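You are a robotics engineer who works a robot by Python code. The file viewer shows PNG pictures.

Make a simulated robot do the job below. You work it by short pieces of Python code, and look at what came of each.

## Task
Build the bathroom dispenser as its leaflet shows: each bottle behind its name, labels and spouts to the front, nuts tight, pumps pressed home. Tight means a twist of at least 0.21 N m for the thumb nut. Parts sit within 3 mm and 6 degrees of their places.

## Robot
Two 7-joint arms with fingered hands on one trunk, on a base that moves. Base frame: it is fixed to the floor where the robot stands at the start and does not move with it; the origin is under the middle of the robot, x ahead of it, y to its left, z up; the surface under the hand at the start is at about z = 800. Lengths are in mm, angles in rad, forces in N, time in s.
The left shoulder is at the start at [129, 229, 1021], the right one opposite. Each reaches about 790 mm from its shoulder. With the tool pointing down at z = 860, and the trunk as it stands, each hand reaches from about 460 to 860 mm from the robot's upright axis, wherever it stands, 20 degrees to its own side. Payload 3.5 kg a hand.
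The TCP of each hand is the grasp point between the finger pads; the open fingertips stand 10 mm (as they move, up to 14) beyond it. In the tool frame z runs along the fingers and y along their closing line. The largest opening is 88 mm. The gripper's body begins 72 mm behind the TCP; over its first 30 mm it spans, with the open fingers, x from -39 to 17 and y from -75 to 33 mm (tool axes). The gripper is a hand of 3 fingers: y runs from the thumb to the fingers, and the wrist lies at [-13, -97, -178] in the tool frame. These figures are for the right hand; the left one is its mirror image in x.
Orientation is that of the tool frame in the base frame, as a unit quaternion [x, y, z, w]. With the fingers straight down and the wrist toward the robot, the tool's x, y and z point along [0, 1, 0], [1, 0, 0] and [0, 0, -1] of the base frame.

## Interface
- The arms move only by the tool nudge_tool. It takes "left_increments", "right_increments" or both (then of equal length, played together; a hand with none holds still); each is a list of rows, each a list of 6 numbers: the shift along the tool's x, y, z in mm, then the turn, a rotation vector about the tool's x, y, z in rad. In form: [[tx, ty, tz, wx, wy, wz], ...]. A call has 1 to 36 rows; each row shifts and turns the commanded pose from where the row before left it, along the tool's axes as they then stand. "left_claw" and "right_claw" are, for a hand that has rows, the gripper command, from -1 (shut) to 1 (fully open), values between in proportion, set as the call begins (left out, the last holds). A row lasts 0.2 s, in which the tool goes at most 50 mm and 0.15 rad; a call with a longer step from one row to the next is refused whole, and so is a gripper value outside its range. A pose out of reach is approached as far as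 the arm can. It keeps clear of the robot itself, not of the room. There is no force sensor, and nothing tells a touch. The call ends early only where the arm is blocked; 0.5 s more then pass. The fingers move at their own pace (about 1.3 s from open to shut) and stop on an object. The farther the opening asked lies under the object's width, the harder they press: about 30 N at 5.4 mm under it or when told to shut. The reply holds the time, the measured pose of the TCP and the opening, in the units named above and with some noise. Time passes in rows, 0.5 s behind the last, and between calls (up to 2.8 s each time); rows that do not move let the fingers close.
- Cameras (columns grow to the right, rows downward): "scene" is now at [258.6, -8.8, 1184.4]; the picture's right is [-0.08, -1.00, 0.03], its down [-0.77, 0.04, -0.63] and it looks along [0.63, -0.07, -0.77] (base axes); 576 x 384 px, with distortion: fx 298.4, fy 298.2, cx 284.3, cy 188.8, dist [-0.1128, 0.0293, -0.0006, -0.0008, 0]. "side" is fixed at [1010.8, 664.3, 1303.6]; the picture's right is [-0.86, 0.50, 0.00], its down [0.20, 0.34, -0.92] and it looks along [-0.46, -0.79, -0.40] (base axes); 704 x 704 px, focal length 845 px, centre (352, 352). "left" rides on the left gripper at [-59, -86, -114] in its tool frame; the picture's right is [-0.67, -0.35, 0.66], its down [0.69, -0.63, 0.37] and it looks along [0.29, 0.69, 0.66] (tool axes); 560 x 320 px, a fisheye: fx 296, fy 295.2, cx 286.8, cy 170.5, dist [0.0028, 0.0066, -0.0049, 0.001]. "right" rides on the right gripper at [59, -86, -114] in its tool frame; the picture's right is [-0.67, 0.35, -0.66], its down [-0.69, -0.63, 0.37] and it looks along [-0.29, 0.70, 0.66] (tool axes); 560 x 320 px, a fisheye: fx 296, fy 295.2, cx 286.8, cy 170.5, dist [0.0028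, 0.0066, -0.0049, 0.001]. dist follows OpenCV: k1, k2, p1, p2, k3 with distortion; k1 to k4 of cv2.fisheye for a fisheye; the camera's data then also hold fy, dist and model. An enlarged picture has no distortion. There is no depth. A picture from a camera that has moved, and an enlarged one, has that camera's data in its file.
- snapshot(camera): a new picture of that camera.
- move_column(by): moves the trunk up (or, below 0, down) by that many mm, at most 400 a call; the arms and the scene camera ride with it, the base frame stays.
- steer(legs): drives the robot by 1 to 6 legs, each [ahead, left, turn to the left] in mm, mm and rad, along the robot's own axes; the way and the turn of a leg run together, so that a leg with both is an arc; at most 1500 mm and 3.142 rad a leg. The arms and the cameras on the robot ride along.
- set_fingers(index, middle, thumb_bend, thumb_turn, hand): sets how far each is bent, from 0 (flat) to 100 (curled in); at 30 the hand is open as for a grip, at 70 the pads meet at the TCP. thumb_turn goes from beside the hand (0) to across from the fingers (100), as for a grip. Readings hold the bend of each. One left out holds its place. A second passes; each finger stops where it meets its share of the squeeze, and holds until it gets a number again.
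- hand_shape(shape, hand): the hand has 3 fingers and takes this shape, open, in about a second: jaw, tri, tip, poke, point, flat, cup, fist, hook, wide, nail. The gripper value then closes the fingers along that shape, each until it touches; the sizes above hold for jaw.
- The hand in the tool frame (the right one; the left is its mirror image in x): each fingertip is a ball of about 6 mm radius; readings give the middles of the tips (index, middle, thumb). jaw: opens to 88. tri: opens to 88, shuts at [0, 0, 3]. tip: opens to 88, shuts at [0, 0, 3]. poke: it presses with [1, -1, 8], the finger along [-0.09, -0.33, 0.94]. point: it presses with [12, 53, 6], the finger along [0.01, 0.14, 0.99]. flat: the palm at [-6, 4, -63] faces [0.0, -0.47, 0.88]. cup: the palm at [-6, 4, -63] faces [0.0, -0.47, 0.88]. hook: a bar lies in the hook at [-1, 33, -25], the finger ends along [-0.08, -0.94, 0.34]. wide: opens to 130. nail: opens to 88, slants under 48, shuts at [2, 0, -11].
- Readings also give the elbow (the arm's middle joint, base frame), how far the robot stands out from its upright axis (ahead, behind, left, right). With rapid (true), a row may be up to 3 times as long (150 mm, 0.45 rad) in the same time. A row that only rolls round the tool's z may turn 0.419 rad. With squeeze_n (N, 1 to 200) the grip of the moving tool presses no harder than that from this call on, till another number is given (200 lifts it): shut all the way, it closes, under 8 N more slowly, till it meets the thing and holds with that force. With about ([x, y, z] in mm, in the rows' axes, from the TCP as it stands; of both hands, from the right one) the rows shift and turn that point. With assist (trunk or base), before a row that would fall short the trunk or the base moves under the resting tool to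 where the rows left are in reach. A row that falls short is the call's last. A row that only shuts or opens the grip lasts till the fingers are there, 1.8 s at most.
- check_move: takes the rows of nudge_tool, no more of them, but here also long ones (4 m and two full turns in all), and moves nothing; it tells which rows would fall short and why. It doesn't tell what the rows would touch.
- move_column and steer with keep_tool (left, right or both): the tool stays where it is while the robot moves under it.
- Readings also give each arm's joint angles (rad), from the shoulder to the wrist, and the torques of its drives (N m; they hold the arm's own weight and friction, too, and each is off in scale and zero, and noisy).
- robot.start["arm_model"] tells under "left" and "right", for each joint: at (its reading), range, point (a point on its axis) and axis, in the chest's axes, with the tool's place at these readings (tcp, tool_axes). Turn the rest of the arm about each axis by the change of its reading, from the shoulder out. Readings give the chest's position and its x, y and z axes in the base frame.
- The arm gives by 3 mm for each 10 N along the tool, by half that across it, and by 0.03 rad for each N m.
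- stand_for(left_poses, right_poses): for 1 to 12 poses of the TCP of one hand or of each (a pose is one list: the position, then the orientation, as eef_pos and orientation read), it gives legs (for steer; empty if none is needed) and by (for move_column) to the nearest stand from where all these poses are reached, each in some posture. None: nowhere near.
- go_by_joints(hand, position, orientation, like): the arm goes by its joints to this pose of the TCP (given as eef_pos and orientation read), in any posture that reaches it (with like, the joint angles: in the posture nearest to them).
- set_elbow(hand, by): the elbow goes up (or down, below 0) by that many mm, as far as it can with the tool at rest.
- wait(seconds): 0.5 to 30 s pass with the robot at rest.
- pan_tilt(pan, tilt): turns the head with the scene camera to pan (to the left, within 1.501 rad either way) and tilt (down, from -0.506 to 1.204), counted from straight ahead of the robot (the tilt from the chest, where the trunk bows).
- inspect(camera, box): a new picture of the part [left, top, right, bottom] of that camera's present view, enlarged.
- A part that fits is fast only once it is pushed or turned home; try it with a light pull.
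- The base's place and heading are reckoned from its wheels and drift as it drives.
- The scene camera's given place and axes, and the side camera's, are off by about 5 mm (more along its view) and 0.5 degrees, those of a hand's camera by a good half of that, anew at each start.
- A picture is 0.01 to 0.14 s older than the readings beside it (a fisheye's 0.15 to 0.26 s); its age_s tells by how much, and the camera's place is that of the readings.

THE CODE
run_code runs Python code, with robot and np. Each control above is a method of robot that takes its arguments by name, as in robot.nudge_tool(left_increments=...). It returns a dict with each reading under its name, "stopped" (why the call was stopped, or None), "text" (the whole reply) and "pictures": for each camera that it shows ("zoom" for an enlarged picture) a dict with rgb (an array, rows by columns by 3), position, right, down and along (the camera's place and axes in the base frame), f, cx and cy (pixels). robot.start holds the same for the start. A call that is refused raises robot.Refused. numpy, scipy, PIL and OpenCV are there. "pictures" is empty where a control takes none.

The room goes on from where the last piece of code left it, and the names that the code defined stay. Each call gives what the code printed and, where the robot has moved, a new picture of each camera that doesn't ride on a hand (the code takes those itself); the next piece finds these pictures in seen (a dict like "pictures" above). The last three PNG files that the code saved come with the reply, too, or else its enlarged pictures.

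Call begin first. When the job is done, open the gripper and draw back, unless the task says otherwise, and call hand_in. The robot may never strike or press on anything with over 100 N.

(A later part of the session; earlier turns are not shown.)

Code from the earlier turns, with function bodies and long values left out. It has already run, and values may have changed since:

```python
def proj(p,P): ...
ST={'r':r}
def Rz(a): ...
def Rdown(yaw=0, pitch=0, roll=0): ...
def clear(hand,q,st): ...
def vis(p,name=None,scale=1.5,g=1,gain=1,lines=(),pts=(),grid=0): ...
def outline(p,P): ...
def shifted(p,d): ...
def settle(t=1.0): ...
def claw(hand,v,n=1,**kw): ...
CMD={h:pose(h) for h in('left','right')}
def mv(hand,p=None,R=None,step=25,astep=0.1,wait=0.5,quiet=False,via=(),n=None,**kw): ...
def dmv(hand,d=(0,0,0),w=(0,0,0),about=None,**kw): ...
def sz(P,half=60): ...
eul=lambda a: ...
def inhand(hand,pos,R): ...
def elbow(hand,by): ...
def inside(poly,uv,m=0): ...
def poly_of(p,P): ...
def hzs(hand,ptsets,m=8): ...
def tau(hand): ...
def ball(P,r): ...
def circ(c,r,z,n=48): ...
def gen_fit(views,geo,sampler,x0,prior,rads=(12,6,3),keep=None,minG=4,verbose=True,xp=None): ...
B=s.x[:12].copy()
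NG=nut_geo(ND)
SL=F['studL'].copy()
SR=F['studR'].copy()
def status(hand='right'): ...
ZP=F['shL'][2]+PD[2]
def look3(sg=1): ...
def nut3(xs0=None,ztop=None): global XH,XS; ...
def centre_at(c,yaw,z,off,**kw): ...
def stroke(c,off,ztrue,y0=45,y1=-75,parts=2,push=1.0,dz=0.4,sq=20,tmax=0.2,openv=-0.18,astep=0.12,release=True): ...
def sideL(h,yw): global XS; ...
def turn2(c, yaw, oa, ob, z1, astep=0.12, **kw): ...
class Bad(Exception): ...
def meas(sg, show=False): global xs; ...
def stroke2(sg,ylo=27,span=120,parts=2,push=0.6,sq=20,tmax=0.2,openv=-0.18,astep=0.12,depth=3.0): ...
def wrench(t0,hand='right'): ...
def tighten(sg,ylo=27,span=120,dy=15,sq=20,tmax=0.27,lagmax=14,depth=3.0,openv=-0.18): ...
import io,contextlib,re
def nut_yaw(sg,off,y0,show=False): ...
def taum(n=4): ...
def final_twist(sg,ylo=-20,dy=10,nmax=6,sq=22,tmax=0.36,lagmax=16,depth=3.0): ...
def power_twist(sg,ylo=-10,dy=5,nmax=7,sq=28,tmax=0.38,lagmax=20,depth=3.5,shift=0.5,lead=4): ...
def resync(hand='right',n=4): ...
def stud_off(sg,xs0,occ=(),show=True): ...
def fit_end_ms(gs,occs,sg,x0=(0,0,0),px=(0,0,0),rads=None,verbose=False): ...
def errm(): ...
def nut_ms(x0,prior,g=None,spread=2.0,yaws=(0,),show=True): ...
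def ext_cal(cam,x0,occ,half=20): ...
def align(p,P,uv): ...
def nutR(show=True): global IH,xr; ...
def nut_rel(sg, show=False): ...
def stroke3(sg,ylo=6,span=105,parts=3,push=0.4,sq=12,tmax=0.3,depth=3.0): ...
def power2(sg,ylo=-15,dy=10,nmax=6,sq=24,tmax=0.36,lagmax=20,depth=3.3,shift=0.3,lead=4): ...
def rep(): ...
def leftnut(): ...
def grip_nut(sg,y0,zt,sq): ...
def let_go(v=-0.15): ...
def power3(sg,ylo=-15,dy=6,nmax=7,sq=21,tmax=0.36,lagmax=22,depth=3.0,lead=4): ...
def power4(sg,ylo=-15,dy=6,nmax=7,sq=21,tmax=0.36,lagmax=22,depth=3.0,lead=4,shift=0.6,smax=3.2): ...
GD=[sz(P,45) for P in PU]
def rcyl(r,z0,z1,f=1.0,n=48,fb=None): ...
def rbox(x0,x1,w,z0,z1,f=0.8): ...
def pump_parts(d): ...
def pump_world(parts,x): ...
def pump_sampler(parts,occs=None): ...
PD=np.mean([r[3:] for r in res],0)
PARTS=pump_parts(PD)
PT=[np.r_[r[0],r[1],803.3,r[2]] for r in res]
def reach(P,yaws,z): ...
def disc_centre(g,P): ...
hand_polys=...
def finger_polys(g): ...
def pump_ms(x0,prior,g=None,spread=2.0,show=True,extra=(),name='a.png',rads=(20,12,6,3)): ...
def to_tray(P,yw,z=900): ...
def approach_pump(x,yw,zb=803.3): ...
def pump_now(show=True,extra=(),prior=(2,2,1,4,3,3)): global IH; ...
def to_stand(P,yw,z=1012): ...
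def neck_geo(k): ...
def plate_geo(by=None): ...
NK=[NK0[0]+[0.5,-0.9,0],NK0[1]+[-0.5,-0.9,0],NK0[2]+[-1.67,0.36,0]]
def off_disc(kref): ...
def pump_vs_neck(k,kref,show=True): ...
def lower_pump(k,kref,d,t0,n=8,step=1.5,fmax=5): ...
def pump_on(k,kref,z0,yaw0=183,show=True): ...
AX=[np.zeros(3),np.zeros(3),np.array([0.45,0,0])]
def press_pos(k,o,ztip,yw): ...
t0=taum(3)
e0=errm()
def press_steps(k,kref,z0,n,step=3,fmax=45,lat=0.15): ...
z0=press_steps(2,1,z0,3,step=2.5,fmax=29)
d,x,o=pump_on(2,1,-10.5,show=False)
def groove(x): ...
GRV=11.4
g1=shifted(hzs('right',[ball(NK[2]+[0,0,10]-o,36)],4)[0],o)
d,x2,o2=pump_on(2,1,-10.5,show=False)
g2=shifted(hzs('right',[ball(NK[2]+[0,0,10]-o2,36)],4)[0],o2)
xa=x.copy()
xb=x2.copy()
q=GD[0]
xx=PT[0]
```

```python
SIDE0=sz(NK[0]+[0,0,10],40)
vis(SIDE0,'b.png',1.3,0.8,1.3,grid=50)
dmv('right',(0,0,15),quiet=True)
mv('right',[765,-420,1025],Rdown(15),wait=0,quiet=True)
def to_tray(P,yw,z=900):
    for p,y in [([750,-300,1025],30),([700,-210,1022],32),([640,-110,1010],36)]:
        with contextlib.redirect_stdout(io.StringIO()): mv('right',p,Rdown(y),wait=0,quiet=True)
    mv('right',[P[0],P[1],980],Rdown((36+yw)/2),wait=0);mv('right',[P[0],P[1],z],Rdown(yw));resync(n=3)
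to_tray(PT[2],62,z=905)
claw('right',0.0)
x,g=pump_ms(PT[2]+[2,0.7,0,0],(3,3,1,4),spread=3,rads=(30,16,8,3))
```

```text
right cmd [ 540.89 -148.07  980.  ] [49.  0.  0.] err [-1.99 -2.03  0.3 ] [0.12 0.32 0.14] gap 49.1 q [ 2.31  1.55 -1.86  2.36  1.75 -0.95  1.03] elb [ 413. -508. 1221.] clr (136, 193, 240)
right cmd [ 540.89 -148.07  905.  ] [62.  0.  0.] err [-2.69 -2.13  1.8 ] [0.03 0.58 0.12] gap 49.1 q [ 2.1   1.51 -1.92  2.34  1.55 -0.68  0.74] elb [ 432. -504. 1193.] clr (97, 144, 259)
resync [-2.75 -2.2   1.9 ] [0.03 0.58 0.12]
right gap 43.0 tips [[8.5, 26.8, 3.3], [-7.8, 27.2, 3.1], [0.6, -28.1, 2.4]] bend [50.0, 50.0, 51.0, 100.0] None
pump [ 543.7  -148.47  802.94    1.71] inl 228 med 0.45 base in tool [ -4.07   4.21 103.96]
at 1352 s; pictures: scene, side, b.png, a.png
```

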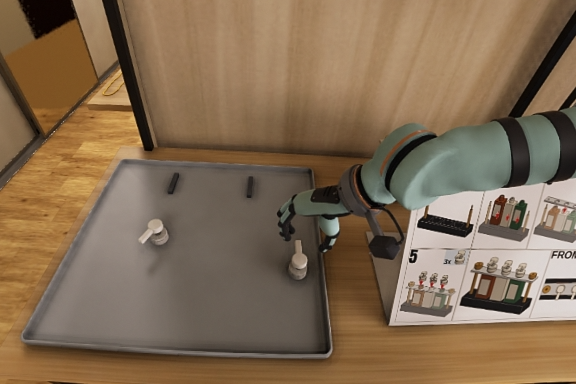

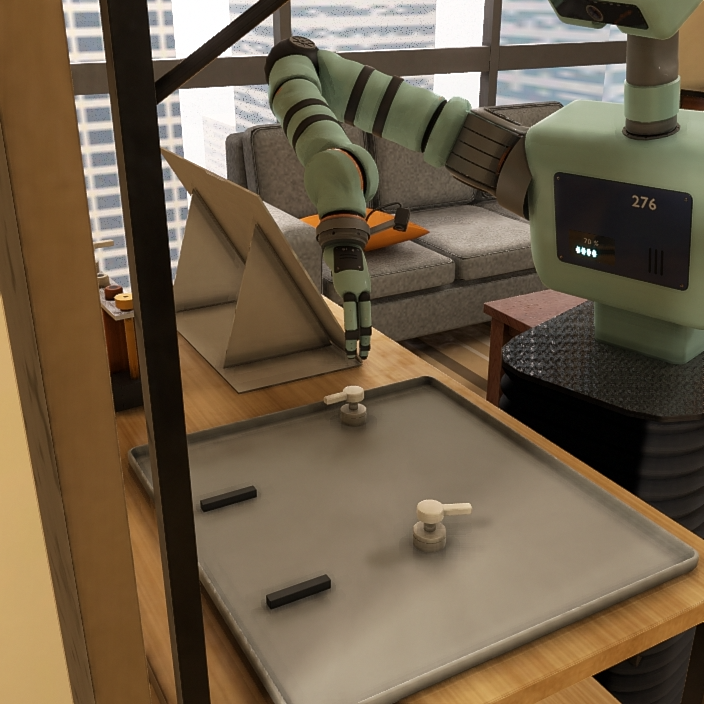

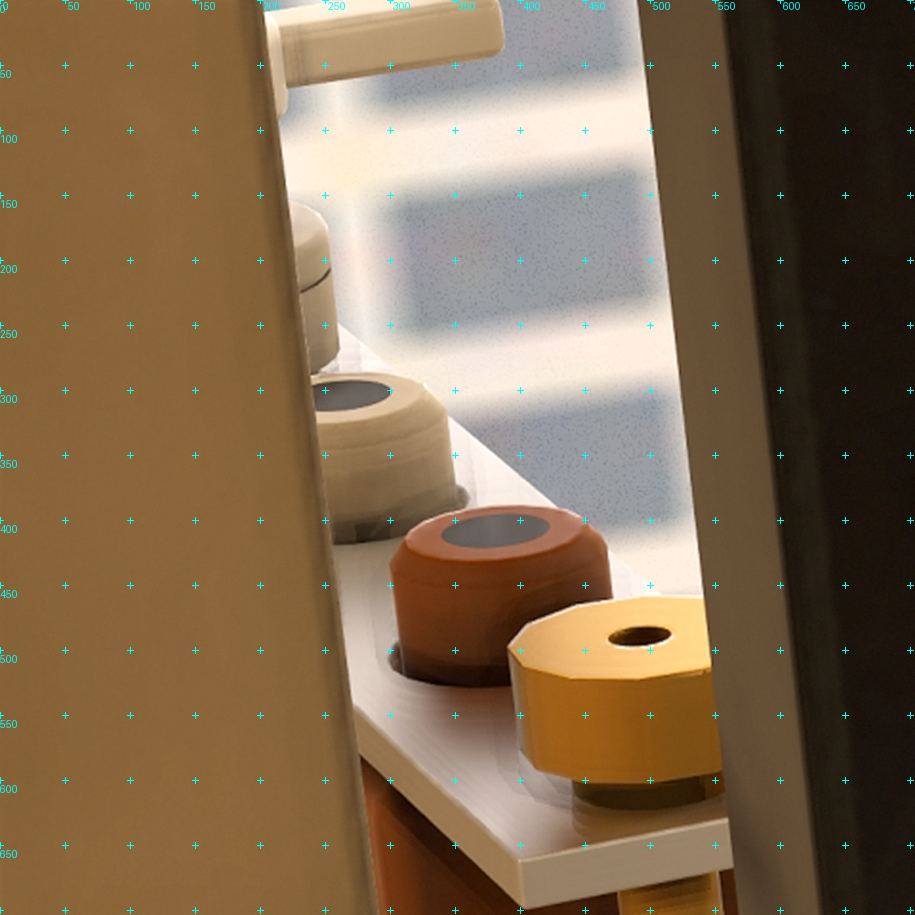

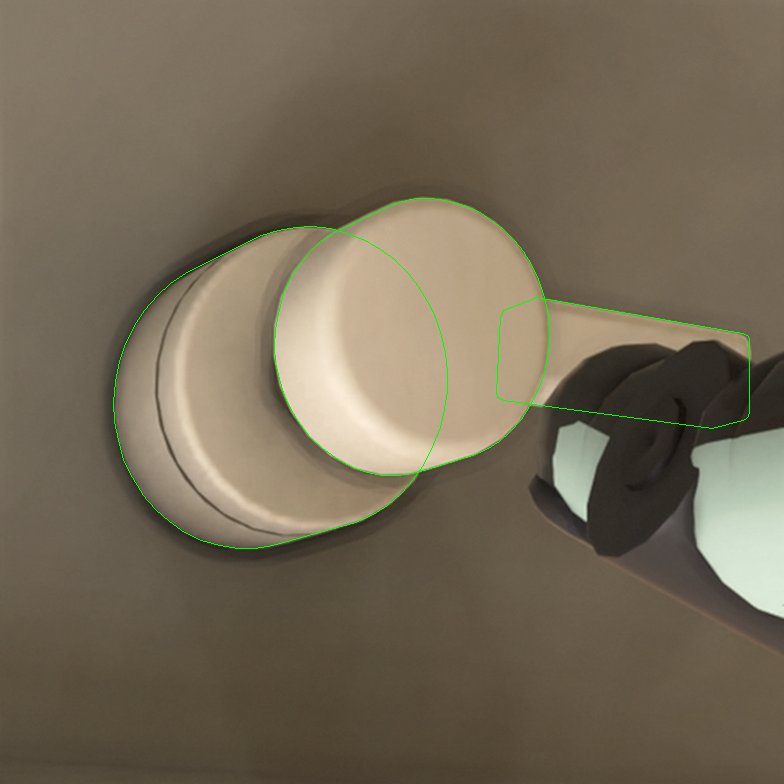

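```python
CT=np.array([0,-0.7,0])
centre_at(x[:3],63,875,np.zeros(3),step=12)
c_=clear('right',ST['r']['right_joint angles'],ST['r'])
if c_[0]<88: elbow('right',40)
x=approach_pump(x,63)
print(clear('right',ST['r']['right_joint angles'],ST['r']))
claw('right',-1,squeeze_n=14);settle(0.8);print(ST['r']['right_fingertips'],ST['r']['right_finger_gap'])
x6,g=pump_ms(np.r_[x[:3],1.5,0,0],(2,2,1,4,3,3),show=False)
IH=inhand('right',x6[:3],eul(x6[3:6]))
dmv('right',(0,0,25),step=8,quiet=True)
x6,g=pump_now()
```

```text
right cmd [ 544.02 -147.84  875.  ] [63.  0.  0.] err [-1.62  0.14  0.1 ] [-0.06  0.25  0.29] gap 43.3 q [ 2.    1.46 -1.92  2.32  1.4  -0.63  0.78] elb [ 447. -494. 1179.] clr (85, 129, 266)
elbow [ 445. -473. 1212.] q [ 2.27  1.39 -2.24  2.31  1.3  -0.47  0.85] err [-1.52  0.04 -0.1 ] clr (85, 129, 243) None
pump [ 544.52 -149.07  803.55    1.46] inl 198 med 0.19 base in tool [-1.   -0.87 61.2 ]
pump [ 543.69 -149.33  803.4     1.54] inl 171 med 0.22 base in tool [ 0.62 -1.31 39.95]
true z by readings 40.40000000000009 clr (72, 117, 248)
(72, 117, 248)
right gap 19.5 tips [[6.3, 15.7, 2.4], [-7.6, 14.9, 2.8], [0.5, -16.8, 2.2]] bend [62.0, 62.0, 60.0, 100.0] None
[[7.7, 14.6, 3.6], [-7.3, 15.6, 3.4], [0.5, -16.8, 2.2]] 18.8
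pump [ 545.13 -149.78  803.75    3.85   -0.8    -1.76] inl 166 med 0.22 base in tool [-0.87 -1.05 39.59]
pump [ 545.46 -149.94  828.86    2.12   -1.6    -2.43] inl 168 med 0.19 base in tool [-1.23 -1.05 39.48]
   tilt [-1.7  2.4] phi 299.1 gap 18.9
at 1362 s; pictures: scene, side, a.png
```

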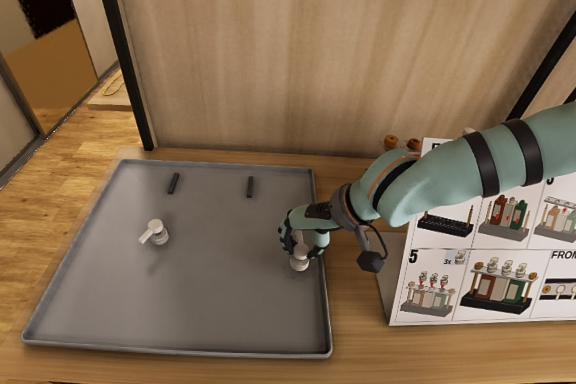

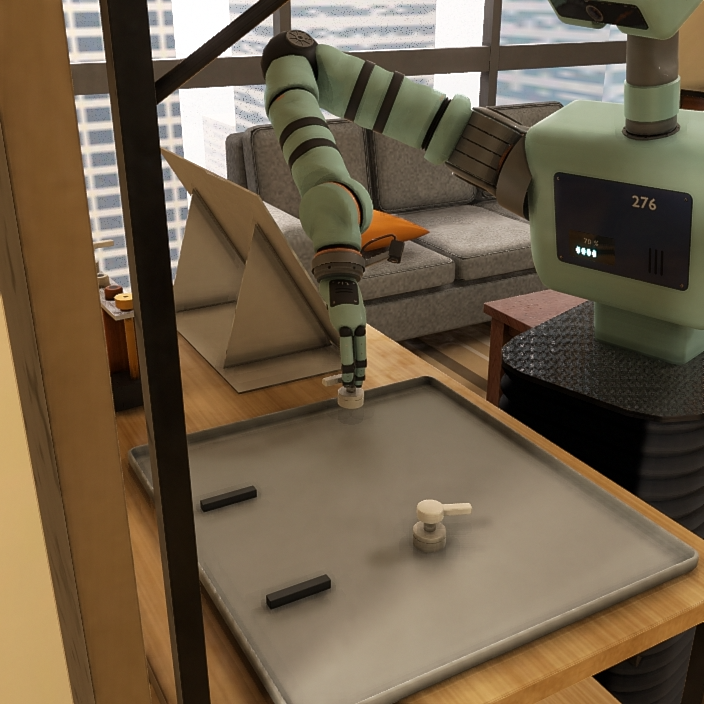

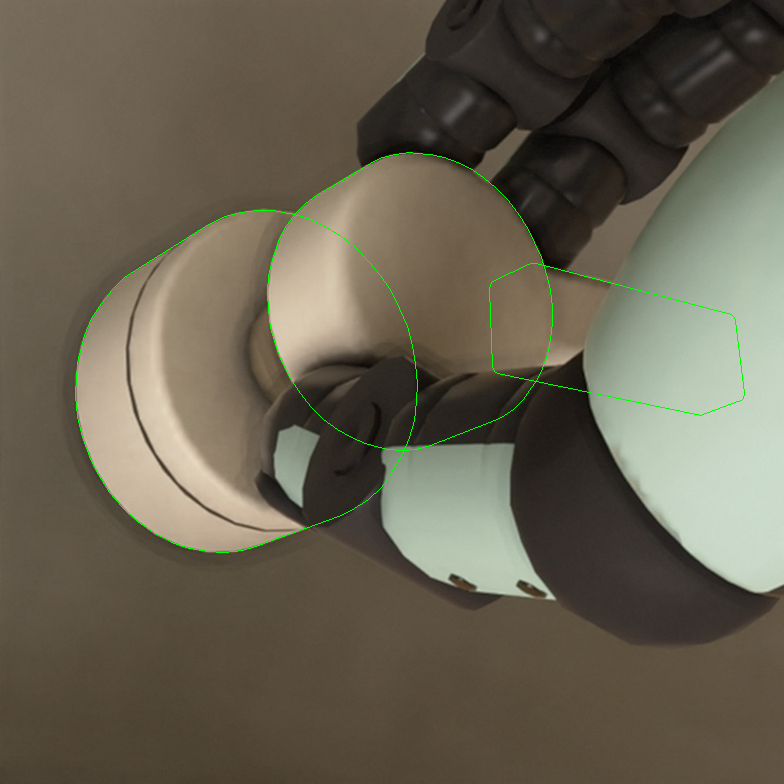

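```python
mv('right',[565,-50,875],Rdown(50),wait=0,quiet=True)
mv('right',[570,-45,860],Rdown(3));resync(n=3)
x6,g=pump_now(False)
dmv('right',(0,0,803.3+3-x6[2]),step=5,quiet=True);t0=taum(2)
for i in range(6):
    with contextlib.redirect_stdout(io.StringIO()): dmv('right',(0,0,-1.0),quiet=True)
    W=wrench(t0)[0];print(CMD['right'][0][2].round(1),errm().round(1),W[:3].round(1))
    if -W[2]>1.8: break
x6,g=pump_now(False)
claw('right',0.0);settle(0.5)
x,g=pump_ms(x6[:4],(2,2,1,4))
```

```text
right cmd [570. -45. 860.] [3. 0. 0.] err [-0.6  1.6 -1.6] [-0.16 -0.    0.4 ] gap 18.1 q [ 2.21  0.75 -2.    2.08  1.48 -1.37  2.54] elb [ 500. -294. 1214.] clr (158, 305, 202)
resync [-0.6  1.5 -1.6] [-0.16 -0.    0.4 ]
pump [568.22 -44.43 818.79 -60.84  -0.6   -1.71] inl 167 med 0.2 base in tool [-0.86 -1.23 39.61]
   tilt [1.2 1.4] phi 296.2 gap 18.1
844.9 [-0.4 -0.5 -2.3] [ 0.3  0.1 -0.7]
843.9 [-0.7 -0.5 -1.5] [-0.1  0.3 -1.1]
842.9 [-0.7  1.5 -0.5] [ 0.2 -0.  -2.5]
pump [568.54 -43.7  803.54 -59.87   0.22  -0.17] inl 169 med 0.21 base in tool [-0.16 -0.87 39.37]
   tilt [ 0.3 -0.1] phi 297.1 gap 18.4
right gap 43.3 tips [[8.0, 28.8, 2.5], [-7.4, 27.5, 4.7], [0.5, -28.8, 2.8]] bend [50.0, 50.0, 51.0, 100.0] None
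pump [568.42 -43.77 804.29 -61.  ] inl 171 med 0.37 base in tool [-0.22 -0.99 38.62]
at 1376 s; pictures: scene, side, a.png
```

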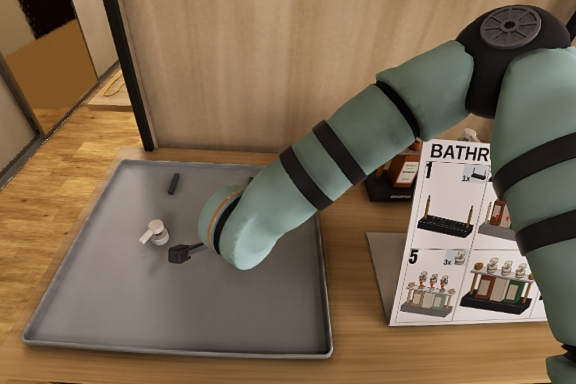

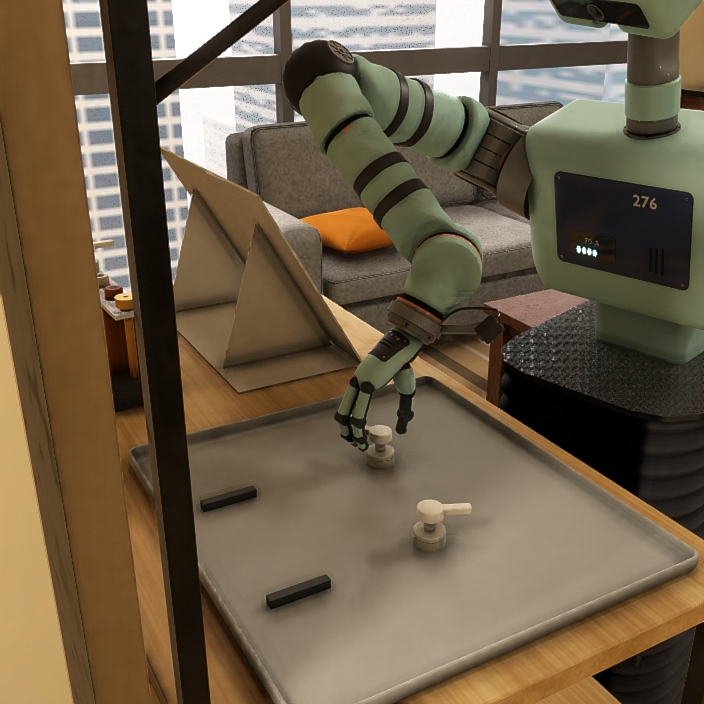

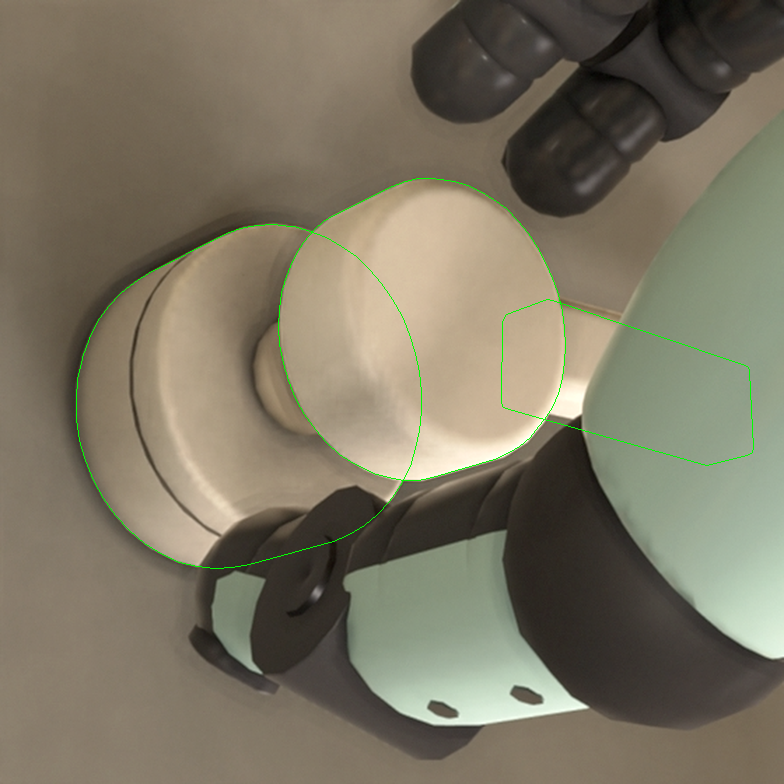

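```python
dmv('right',(0,0,40),step=12,quiet=True)
centre_at(x[:3],57,890,np.zeros(3));resync(n=3)
x,g=pump_ms(x,(3,3,1,6),spread=2,show=False)
def pick_pump(x,phi):
    yw=((x[3]-phi+180)%360)-180
    x=approach_pump(x,yw)
    claw('right',-1,squeeze_n=14);settle(0.8);print(ST['r']['right_fingertips'],ST['r']['right_finger_gap'])
    global IH
    x6,g=pump_ms(np.r_[x,0,0],(2,2,1,4,3,3),show=False)
    IH=inhand('right',x6[:3],eul(x6[3:6]))
    dmv('right',(0,0,30),step=8,quiet=True)
    return pump_now()
x6,g=pick_pump(x,243)
```

```text
right cmd [568.81 -43.18 890.  ] [57.  0.  0.] err [-0.01 -0.02  0.  ] [0.03 0.11 0.37] gap 43.9 q [ 2.09  1.07 -1.9   2.09  1.35 -0.71  1.18] elb [ 496. -386. 1197.] clr (112, 221, 215)
resync [-0.11 -0.02  0.  ] [0.03 0.11 0.37]
pump [568.14 -44.6  803.35 -58.07] inl 267 med 0.21 base in tool [-0.29 -1.48 86.65]
pump [569.35 -43.25 803.6  -60.2 ] inl 214 med 0.22 base in tool [-0.34  1.08 61.55]
pump [568.87 -42.73 803.8  -57.44] inl 189 med 0.24 base in tool [ 0.68 -0.5  39.6 ]
true z by readings 40.10000000000002 clr (80, 209, 235)
right gap 18.1 tips [[7.0, 13.4, 2.9], [-7.2, 13.6, 3.5], [-0.2, -17.3, 2.6]] bend [62.0, 62.0, 61.0, 100.0] None
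[[7.4, 14.6, 3.1], [-7.6, 13.9, 3.5], [-0.2, -17.3, 2.6]] 17.4
pump [567.49 -43.08 804.43 -60.6    0.14  -1.22] inl 223 med 0.22 base in tool [ 1.68 -1.51 38.97]
right cmd [569.71 -42.65 873.4 ] [58.93  0.    0.  ] err [ 0.29 -1.45 -3.3 ] [-0.19  0.17  0.22] gap 17.8 q [ 2.06  1.06 -1.91  2.08  1.29 -0.67  1.16] elb [ 500. -387. 1189.] clr (100, 213, 221)
pump [567.39 -42.8  834.41 -61.04   0.55  -1.27] inl 219 med 0.23 base in tool [ 1.91 -1.32 38.99]
   tilt [1.4 0.1] phi 240.0 gap 17.8
at 1390 s; pictures: scene, side, a.png
```

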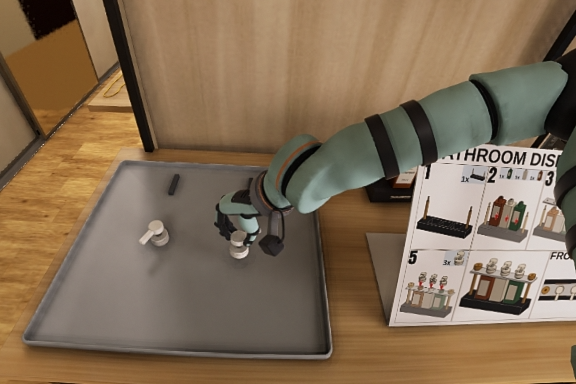

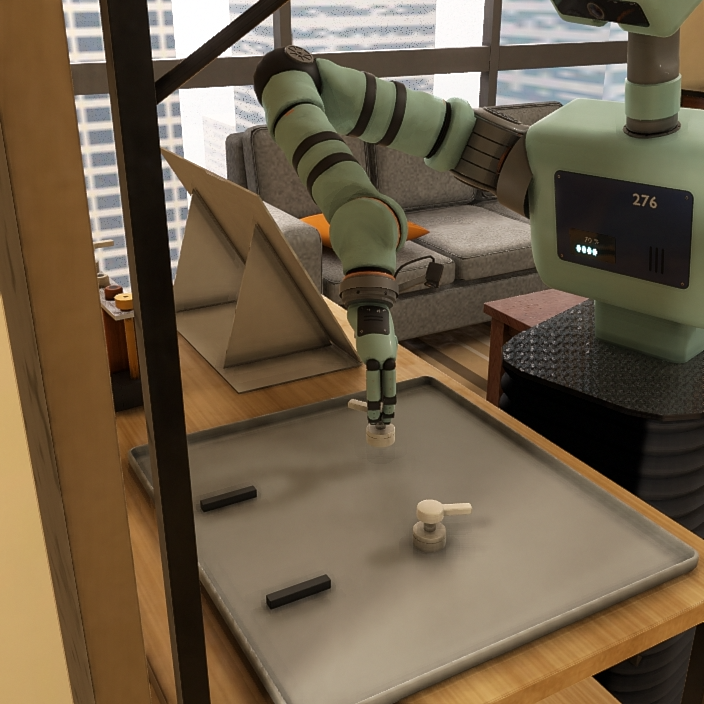

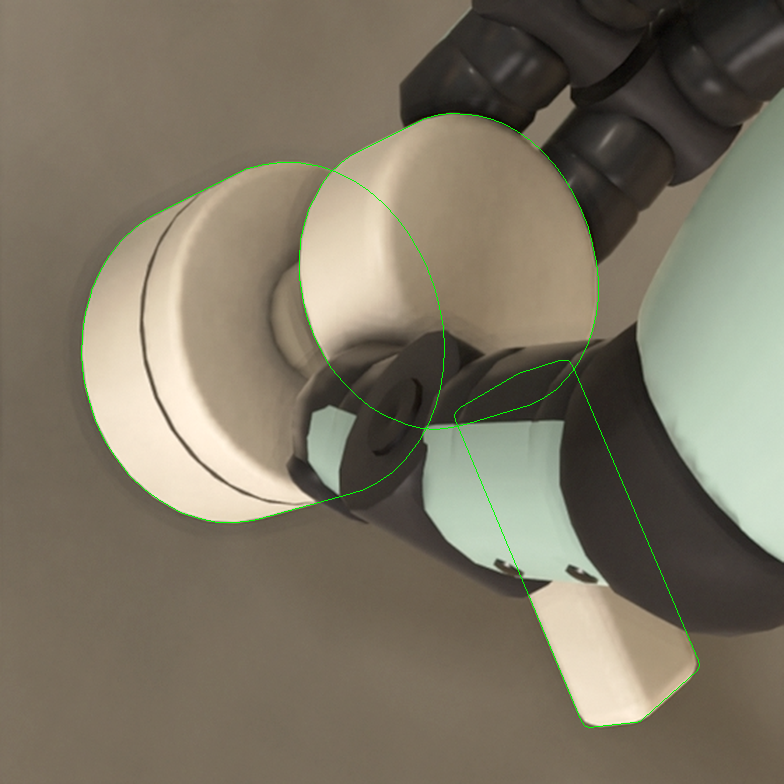

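```python
with contextlib.redirect_stdout(io.StringIO()): to_stand(NK[1],-57)
status()
d,x6=pump_vs_neck(1,0,False)
dmv('right',(-d[0],-d[1],-(d[2]-11)),w=(0,0,183-x6[3]%360),step=6,quiet=True)
d,x6=pump_vs_neck(1,0,False)
dmv('right',(-d[0]*.8,-d[1]*.8,-(d[2]-4)),step=4,quiet=True)
d,x6=pump_vs_neck(1,0)
q=sz(NK[0]+[0,0,10],40);vis(q,'b.png',1.3,0.8,1.3)
```

```text
cmd [ 768.6 -445.1 1008.6] -57.0 err [0. 0. 0.] [-0.1   0.33  0.35] q [ 2.32  1.43 -2.18  1.38  1.94 -1.66  2.08] elbz 1217.6 clr (148, 183, 157) tau [-0.33 -0.14  0.06]
off [-1.  -1.1  0. ] -read [-1.  -1.1  0. ] | bottom-neck top [ 3.98  3.83 24.99] spout 183.8 tilt [-0.9 -0.7] in tool [ 2.4 -1.2 39.1] gap 16.3
off [-1.3 -0.8  1.7] -read [-1.2  1.6  0. ] | bottom-neck top [-0.39  0.19 12.74] spout 183.1 tilt [-0.8 -0.7] in tool [ 2.3 -1.2 39. ] gap 16.3
off [-0.6 -1.1  1.2] -read [-0.8  0.7  0. ] | bottom-neck top [ 0.59 -0.31  3.54] spout 183.5 tilt [-0.9 -0.7] in tool [ 2.2 -1.2 39.1] gap 16.3
at 1409 s; pictures: scene, side, a.png, b.png
```

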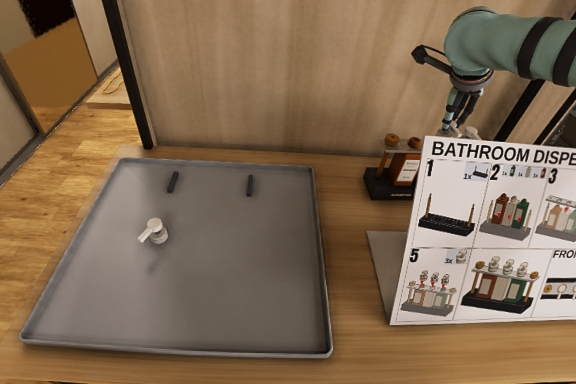

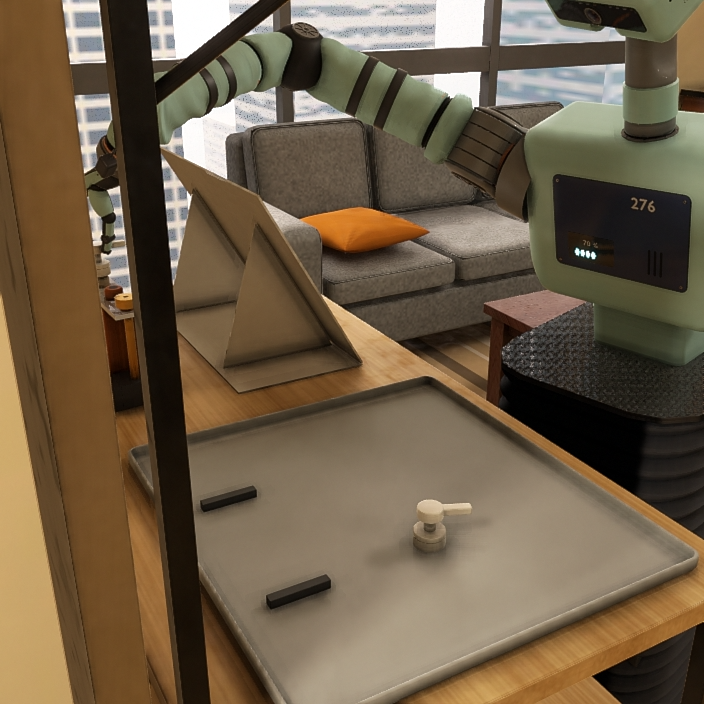

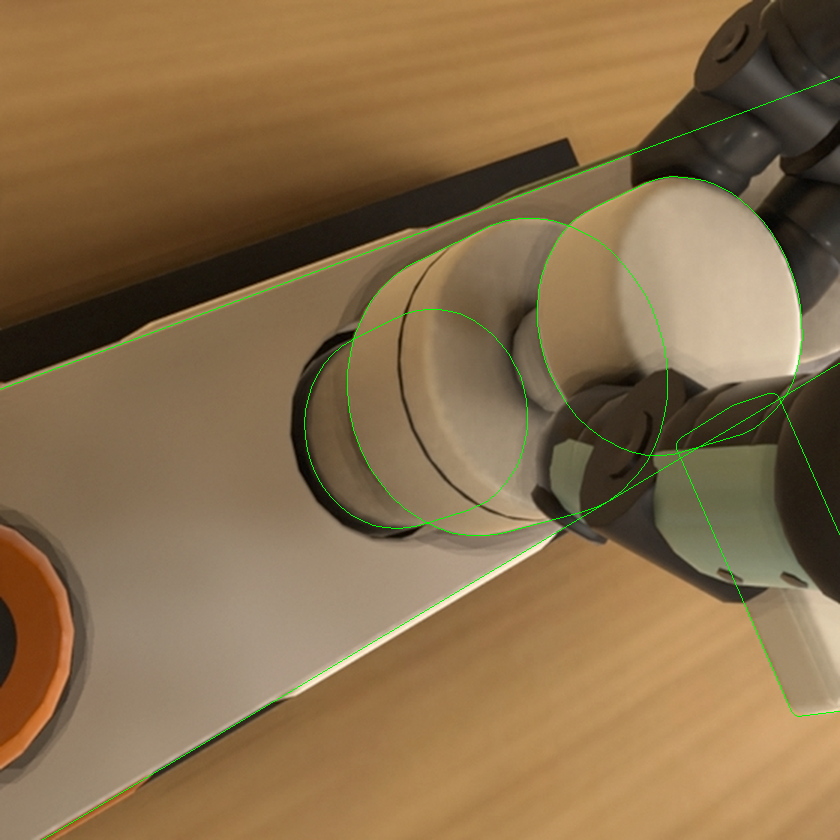

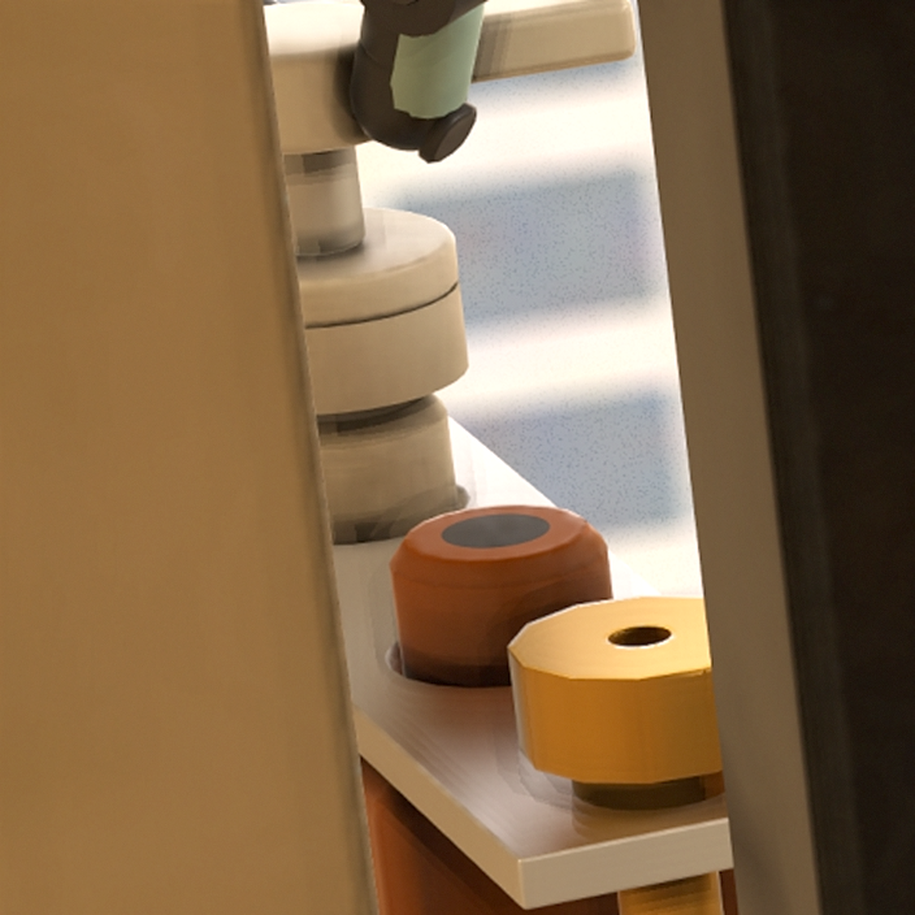

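```python
NK[1]=NK[1]+[-0.4,0,0]
dmv('right',(-1.0,0.2,-2.0),quiet=True);t0=taum(2)
d,x6=pump_vs_neck(1,0,False)
d,x6=lower_pump(1,0,d,t0,n=10,step=1.6,fmax=8.5)
q=sz(NK[0]+[0,0,10],40);vis(q,'b.png',1.3,0.8,1.3)
```

```text
right cmd [ 763.93 -448.88  983.87] [-57.84   0.     0.  ] err [ 0.77 -3.52  1.63] [-0.13  0.44  0.61] gap 16.0 q [ 2.29  1.45 -2.19  1.43  1.9  -1.62  2.11] elb [ 438. -485. 1214.] clr (129, 172, 175)
off [-1.3 -1.1  1.6] -read [-2.1  2.4  0. ] | bottom-neck top [-0.62  0.24  2.  ] spout 184.4 tilt [-1.2 -1.3] in tool [ 2.5 -1.4 39. ] gap 16.0
z 982.3 F [ 0.  -0.1  0.1]
off [-1.4 -0.8  1.6] -read [-1.   1.4  0. ] | bottom-neck top [-0.31  1.14  0.74] spout 182.5 tilt [-0.5 -2. ] in tool [ 2.9 -2.  38.7] gap 17.7
z 980.7 F [-0.4  0.1  0.4]
off [-0.9 -1.4  0.5] -read [-0.8 -0.3  0. ] | bottom-neck top [ 0.25 -0.11 -2.04] spout 182.6 tilt [-0.8 -2.1] in tool [ 2.8 -2.1 38.7] gap 17.8
right cmd [ 764.48 -449.71  979.07] [-57.84   0.     0.  ] err [-0.28 -2.79  2.53] [-0.13  0.44  0.61] gap 17.8 q [ 2.27  1.45 -2.19  1.42  1.89 -1.61  2.11] elb [ 434. -484. 1211.] clr (126, 172, 177)
z 979.1 F [-0.2 -0.1  1. ]
off [-0.7 -1.   2.5] -read [-0.4  1.8  0. ] | bottom-neck top [ 0.24  0.2  -1.48] spout 182.6 tilt [-0.5 -1.8] in tool [ 2.6 -2.1 38.5] gap 16.9
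right cmd [ 764.48 -449.71  977.47] [-57.84   0.     0.  ] err [-0.78 -1.89  3.73] [-0.13  0.44  0.61] gap 16.2 q [ 2.27  1.45 -2.19  1.42  1.89 -1.61  2.11] elb [ 433. -486. 1210.] clr (125, 171, 178)
z 977.5 F [-0.  -0.1  2.5]
off [-0.6 -0.4  3.6] -read [0.1 1.5 0. ] | bottom-neck top [ 0.26  0.23 -2.44] spout 183.7 tilt [-0.5 -1. ] in tool [ 2.2 -1.7 39. ] gap 16.5
right cmd [ 764.48 -449.71  975.87] [-57.84   0.     0.  ] err [-0.38 -0.89  3.63] [-0.24  0.41  0.25] gap 16.8 q [ 2.27  1.44 -2.19  1.42  1.89 -1.61  2.12] elb [ 433. -486. 1210.] clr (124, 171, 180)
z 975.9 F [ 0.7 -0.3  3.3]
off [-0.7 -0.6  3.6] -read [-0.7  0.2  0. ] | bottom-neck top [ 0.71 -0.   -3.87] spout 181.5 tilt [-1.5 -1.2] in tool [ 2.6 -1.4 38.8] gap 16.8
right cmd [ 764.48 -449.71  974.27] [-57.84   0.     0.  ] err [ 0.02 -0.59  4.83] [-0.21  0.3   0.25] gap 16.7 q [ 2.27  1.44 -2.19  1.42  1.89 -1.61  2.12] elb [ 438. -486. 1210.] clr (124, 171, 179)
z 974.3 F [ 0.6 -0.7  5.6]
off [-0.6 -0.3  4.8] -read [-0.6  0.3  0. ] | bottom-neck top [ 0.76  0.1  -4.03] spout 181.7 tilt [-1.8 -1.4] in tool [ 2.5 -1.2 38.6] gap 16.7
right cmd [ 764.48 -449.71  972.67] [-57.84   0.     0.  ] err [-0.18 -0.69  5.73] [-0.21  0.3   0.25] gap 16.8 q [ 2.27  1.44 -2.19  1.42  1.89 -1.6   2.12] elb [ 440. -488. 1209.] clr (123, 171, 180)
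z 972.7 F [ 0.4 -1.   7.6]
off [-0.6 -0.1  5.7] -read [-0.5  0.6  0. ] | bottom-neck top [ 0.74  0.17 -4.42] spout 182.3 tilt [-1.7 -1.2] in tool [ 2.4 -1.1 38.3] gap 16.7
right cmd [ 764.48 -449.71  971.07] [-57.84   0.     0.  ] err [0.12 0.01 6.53] [-0.21  0.3   0.25] gap 16.7 q [ 2.26  1.44 -2.19  1.42  1.89 -1.6   2.12] elb [ 440. -488. 1209.] clr (123, 171, 180)
z 971.1 F [ 0.7 -0.7  9.2]
off [-0.7 -0.3  6.4] -read [-0.8 -0.3  0. ] | bottom-neck top [ 0.76  0.25 -5.09] spout 183.7 tilt [-2.  -1.9] in tool [ 2.6 -1.3 38.1] gap 16.7
off [-0.7 -0.3  6.4] -read [-0.8 -0.3  0. ] | bottom-neck top [ 0.77  0.23 -5.14] spout 183.8 tilt [-2.  -1.8] in tool [ 2.6 -1.3 38.1] gap 16.7
at 1429 s; pictures: scene, side, a.png, b.png
```

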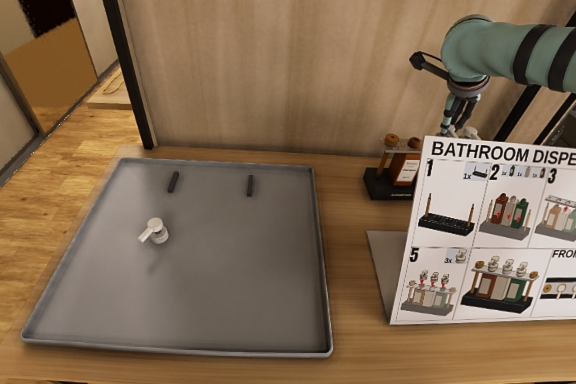

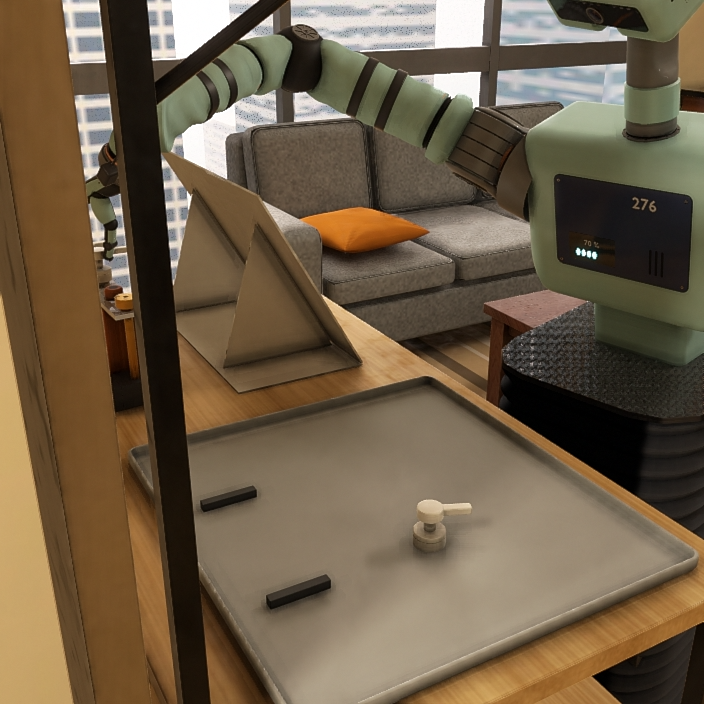

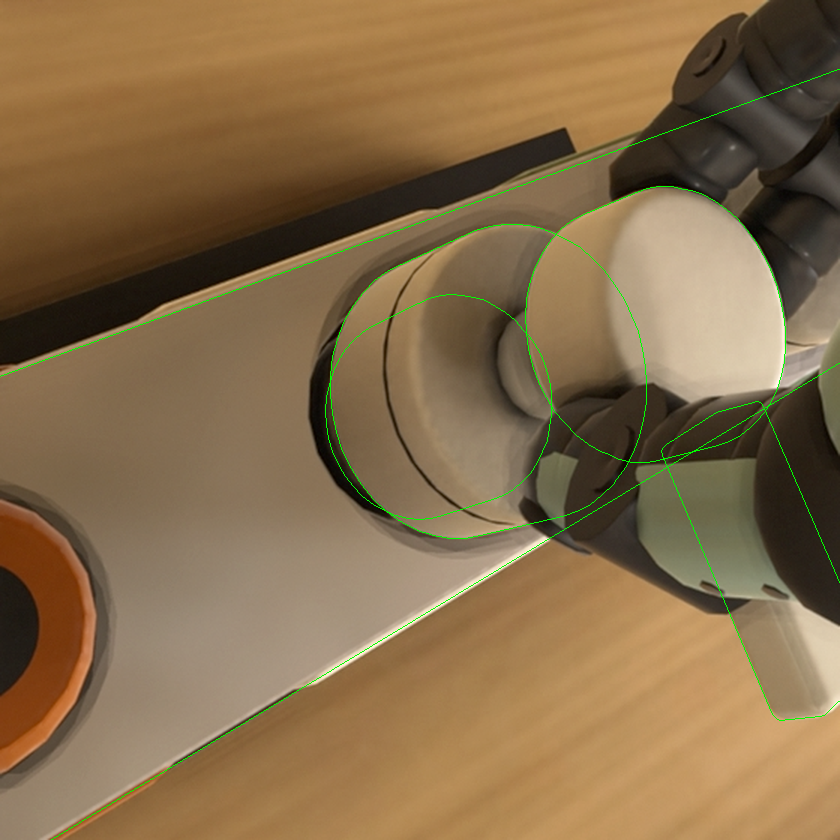

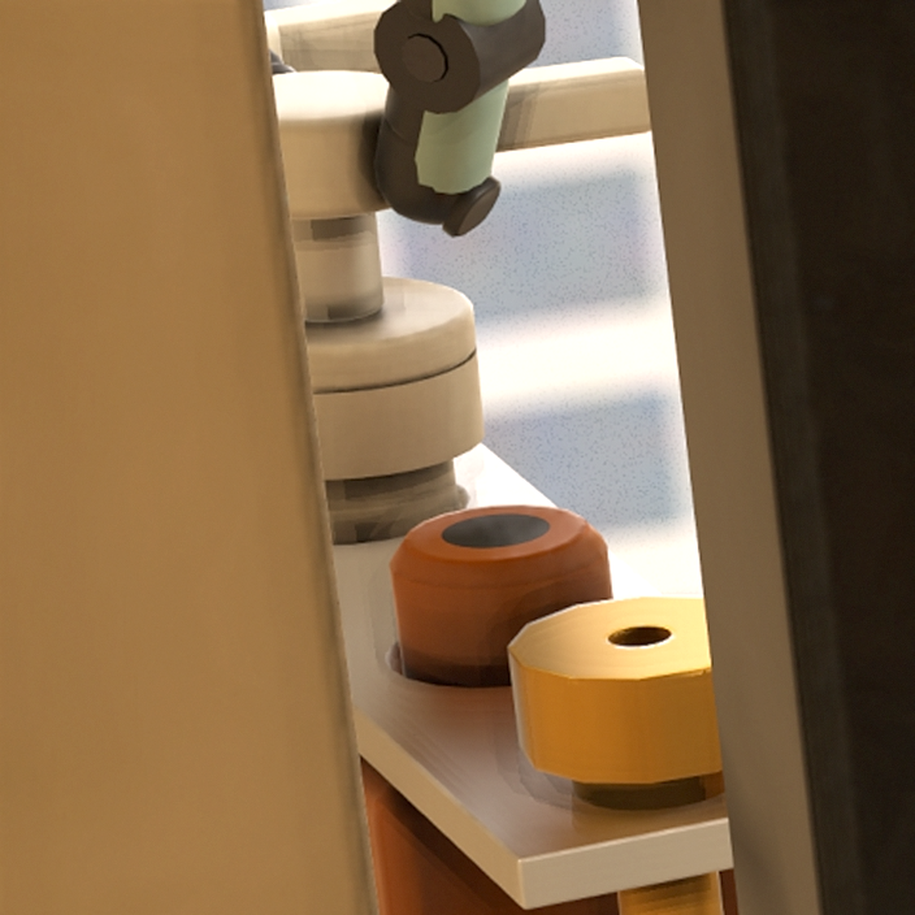

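```python
with contextlib.redirect_stdout(io.StringIO()): dmv('right',(1.3,1.2,0),quiet=True)
d,x6=pump_vs_neck(1,0,False)
with contextlib.redirect_stdout(io.StringIO()): dmv('right',(0,0,4.5),n=4,quiet=True)
claw('right',-0.12);settle(0.8)
dmv('right',(0,0,25),step=8,quiet=True)
AX[1]=np.array([0.6,0.1,0])
d,x,o=pump_on(1,0,-5)
claw('right',-1,squeeze_n=30);settle(0.8);tt=np.array(ST['r']['right_fingertips']);print(tt)
CP=np.r_[0.5*(tt[0,:2]+tt[1,:2]),0]
mv('right',*press_pos(1,o,NK[1][2]+d[2]+42.3+2,-58),step=4)
d,x,o=pump_on(1,0,-5)
```

```text
off [-1.4 -1.1  5.4] -read [ 0.4 -0.7  0. ] | bottom-neck top [ 0.82  0.24 -5.91] spout 184.6 tilt [-1.1 -1. ] in tool [ 2.  -1.2 37.9] gap 16.7
right gap 37.6 tips [[7.7, 25.2, 2.5], [-8.3, 26.2, 3.9], [-0.1, -26.3, 3.1]] bend [53.0, 52.0, 55.0, 100.0] None
   pump 1 off [-1.4 -1.2  0.8] bottom-neck top [ 0.93  0.21 -5.9 ] on axis z -6.09 spout 185.0 tilt [-0.6 -0.2]
right gap 0.0 tips [[6.8, 0.9, 3.4], [-6.7, 0.9, 2.7], [-0.6, -3.8, 2.0]] bend [70.0, 71.0, 70.0, 100.0] None
[[ 5.7 -1.6  2. ]
 [-8.7 -0.7  2.3]
 [ 0.7  2.7  0. ]]
right cmd [ 768.46 -446.6   991.08] [-58.   0.   0.] err [ 0.04 -2.3   0.82] [-0.09  0.33  0.52] gap 0.0 q [ 2.28  1.43 -2.16  1.39  1.92 -1.64  2.1 ] elb [ 436. -479. 1213.] clr (135, 179, 169)
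   pump 1 off [-0.3 -1.4  0.8] bottom-neck top [ 0.78  0.24 -5.78] on axis z -6.01 spout 184.6 tilt [-0.7 -0.2]
at 1443 s; pictures: scene, side, a.png
```

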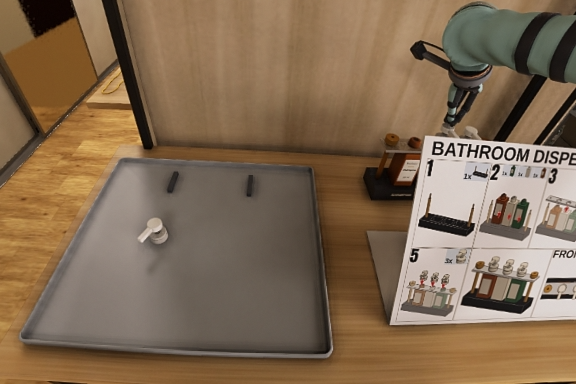

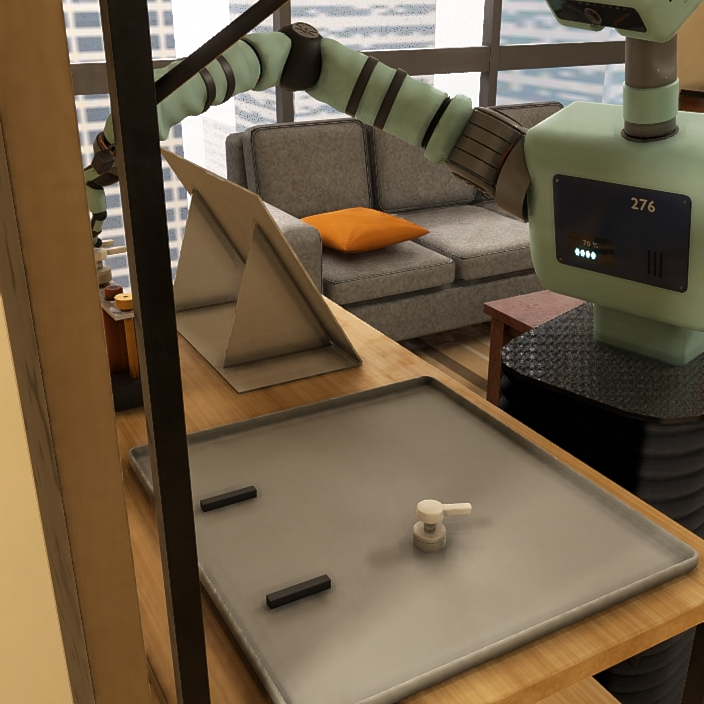

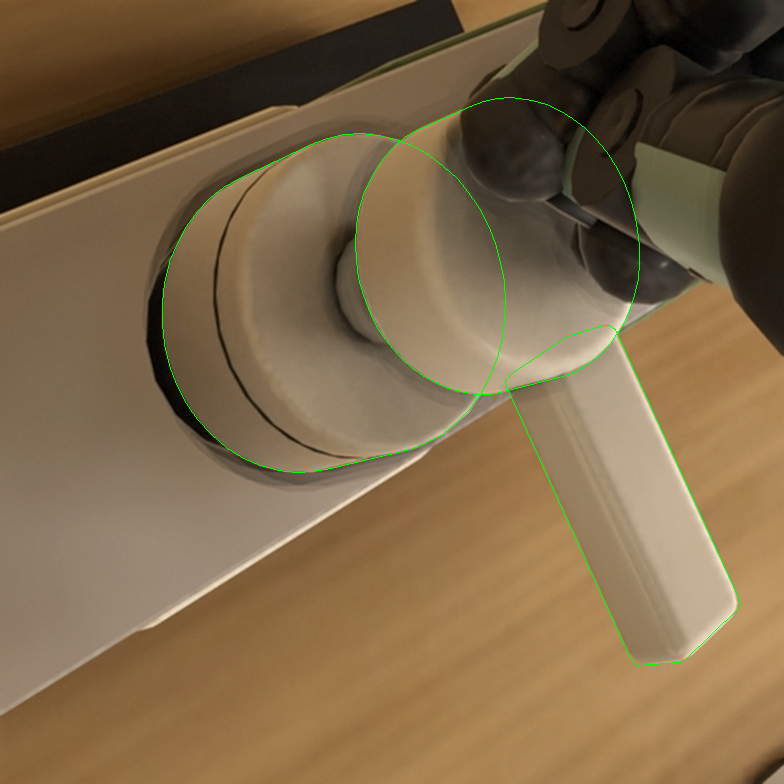

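```python
def plate_yaw(o,k,show=True):
    g=shifted(hzs('right',[ball(NK[k]+[0,25,-10]-o,62)],4)[0],o)
    ys=np.linspace(-120,120,81)
    def geo(x):
        L=np.r_[np.c_[np.full(81,-21.),ys,np.zeros(81)],np.c_[np.full(81,21.),ys,np.zeros(81)]]
        return L@Rz(x[1]).T+np.r_[B[0]+x[0],B[1]-0.8,ZP+x[2]]
    occ=hand_polys(g)+[poly_of(g,b) for j in range(3) for b in pump_world(PARTS,np.r_[NK[j]+[0,0,-8],183])]+[poly_of(g,NG[:96]*1.1+c+[0,0,2.8]) for c in (SL,SR)]+[poly_of(g,ball(CMD['right'][0]+o+[0,0,10],26))]
    def smp(p,P):
        U=proj(p,P);H,W=p['rgb'].shape[:2];out=[]
        for a in list(range(80))+list(range(81,161)):
            d=U[a+1]-U[a];n=np.array([d[1],-d[0]])/np.linalg.norm(d);uv=U[a]+d/2
            if 8<uv[0]<W-8 and 8<uv[1]<H-8 and not any(inside(q,uv,4) for q in occ): out.append((a,a+1,.5,uv,n))
        return out
    x=gen_fit([(g,None)],geo,smp,[-0.3,2.7,0],[1.5,1,1],rads=(6,4,3),minG=2)
    if show: P=geo(x);vis(g,'b.png',1.8,0.8,1.2,lines=[P[:81],P[81:]])
    return x
plate_yaw(o,1)
```

```text
fit [0.31 2.53 1.71] 
  sd [0.07 0.06 0.33] n [74] inl 63 med 0.39
at 1443 s; pictures: b.png
```

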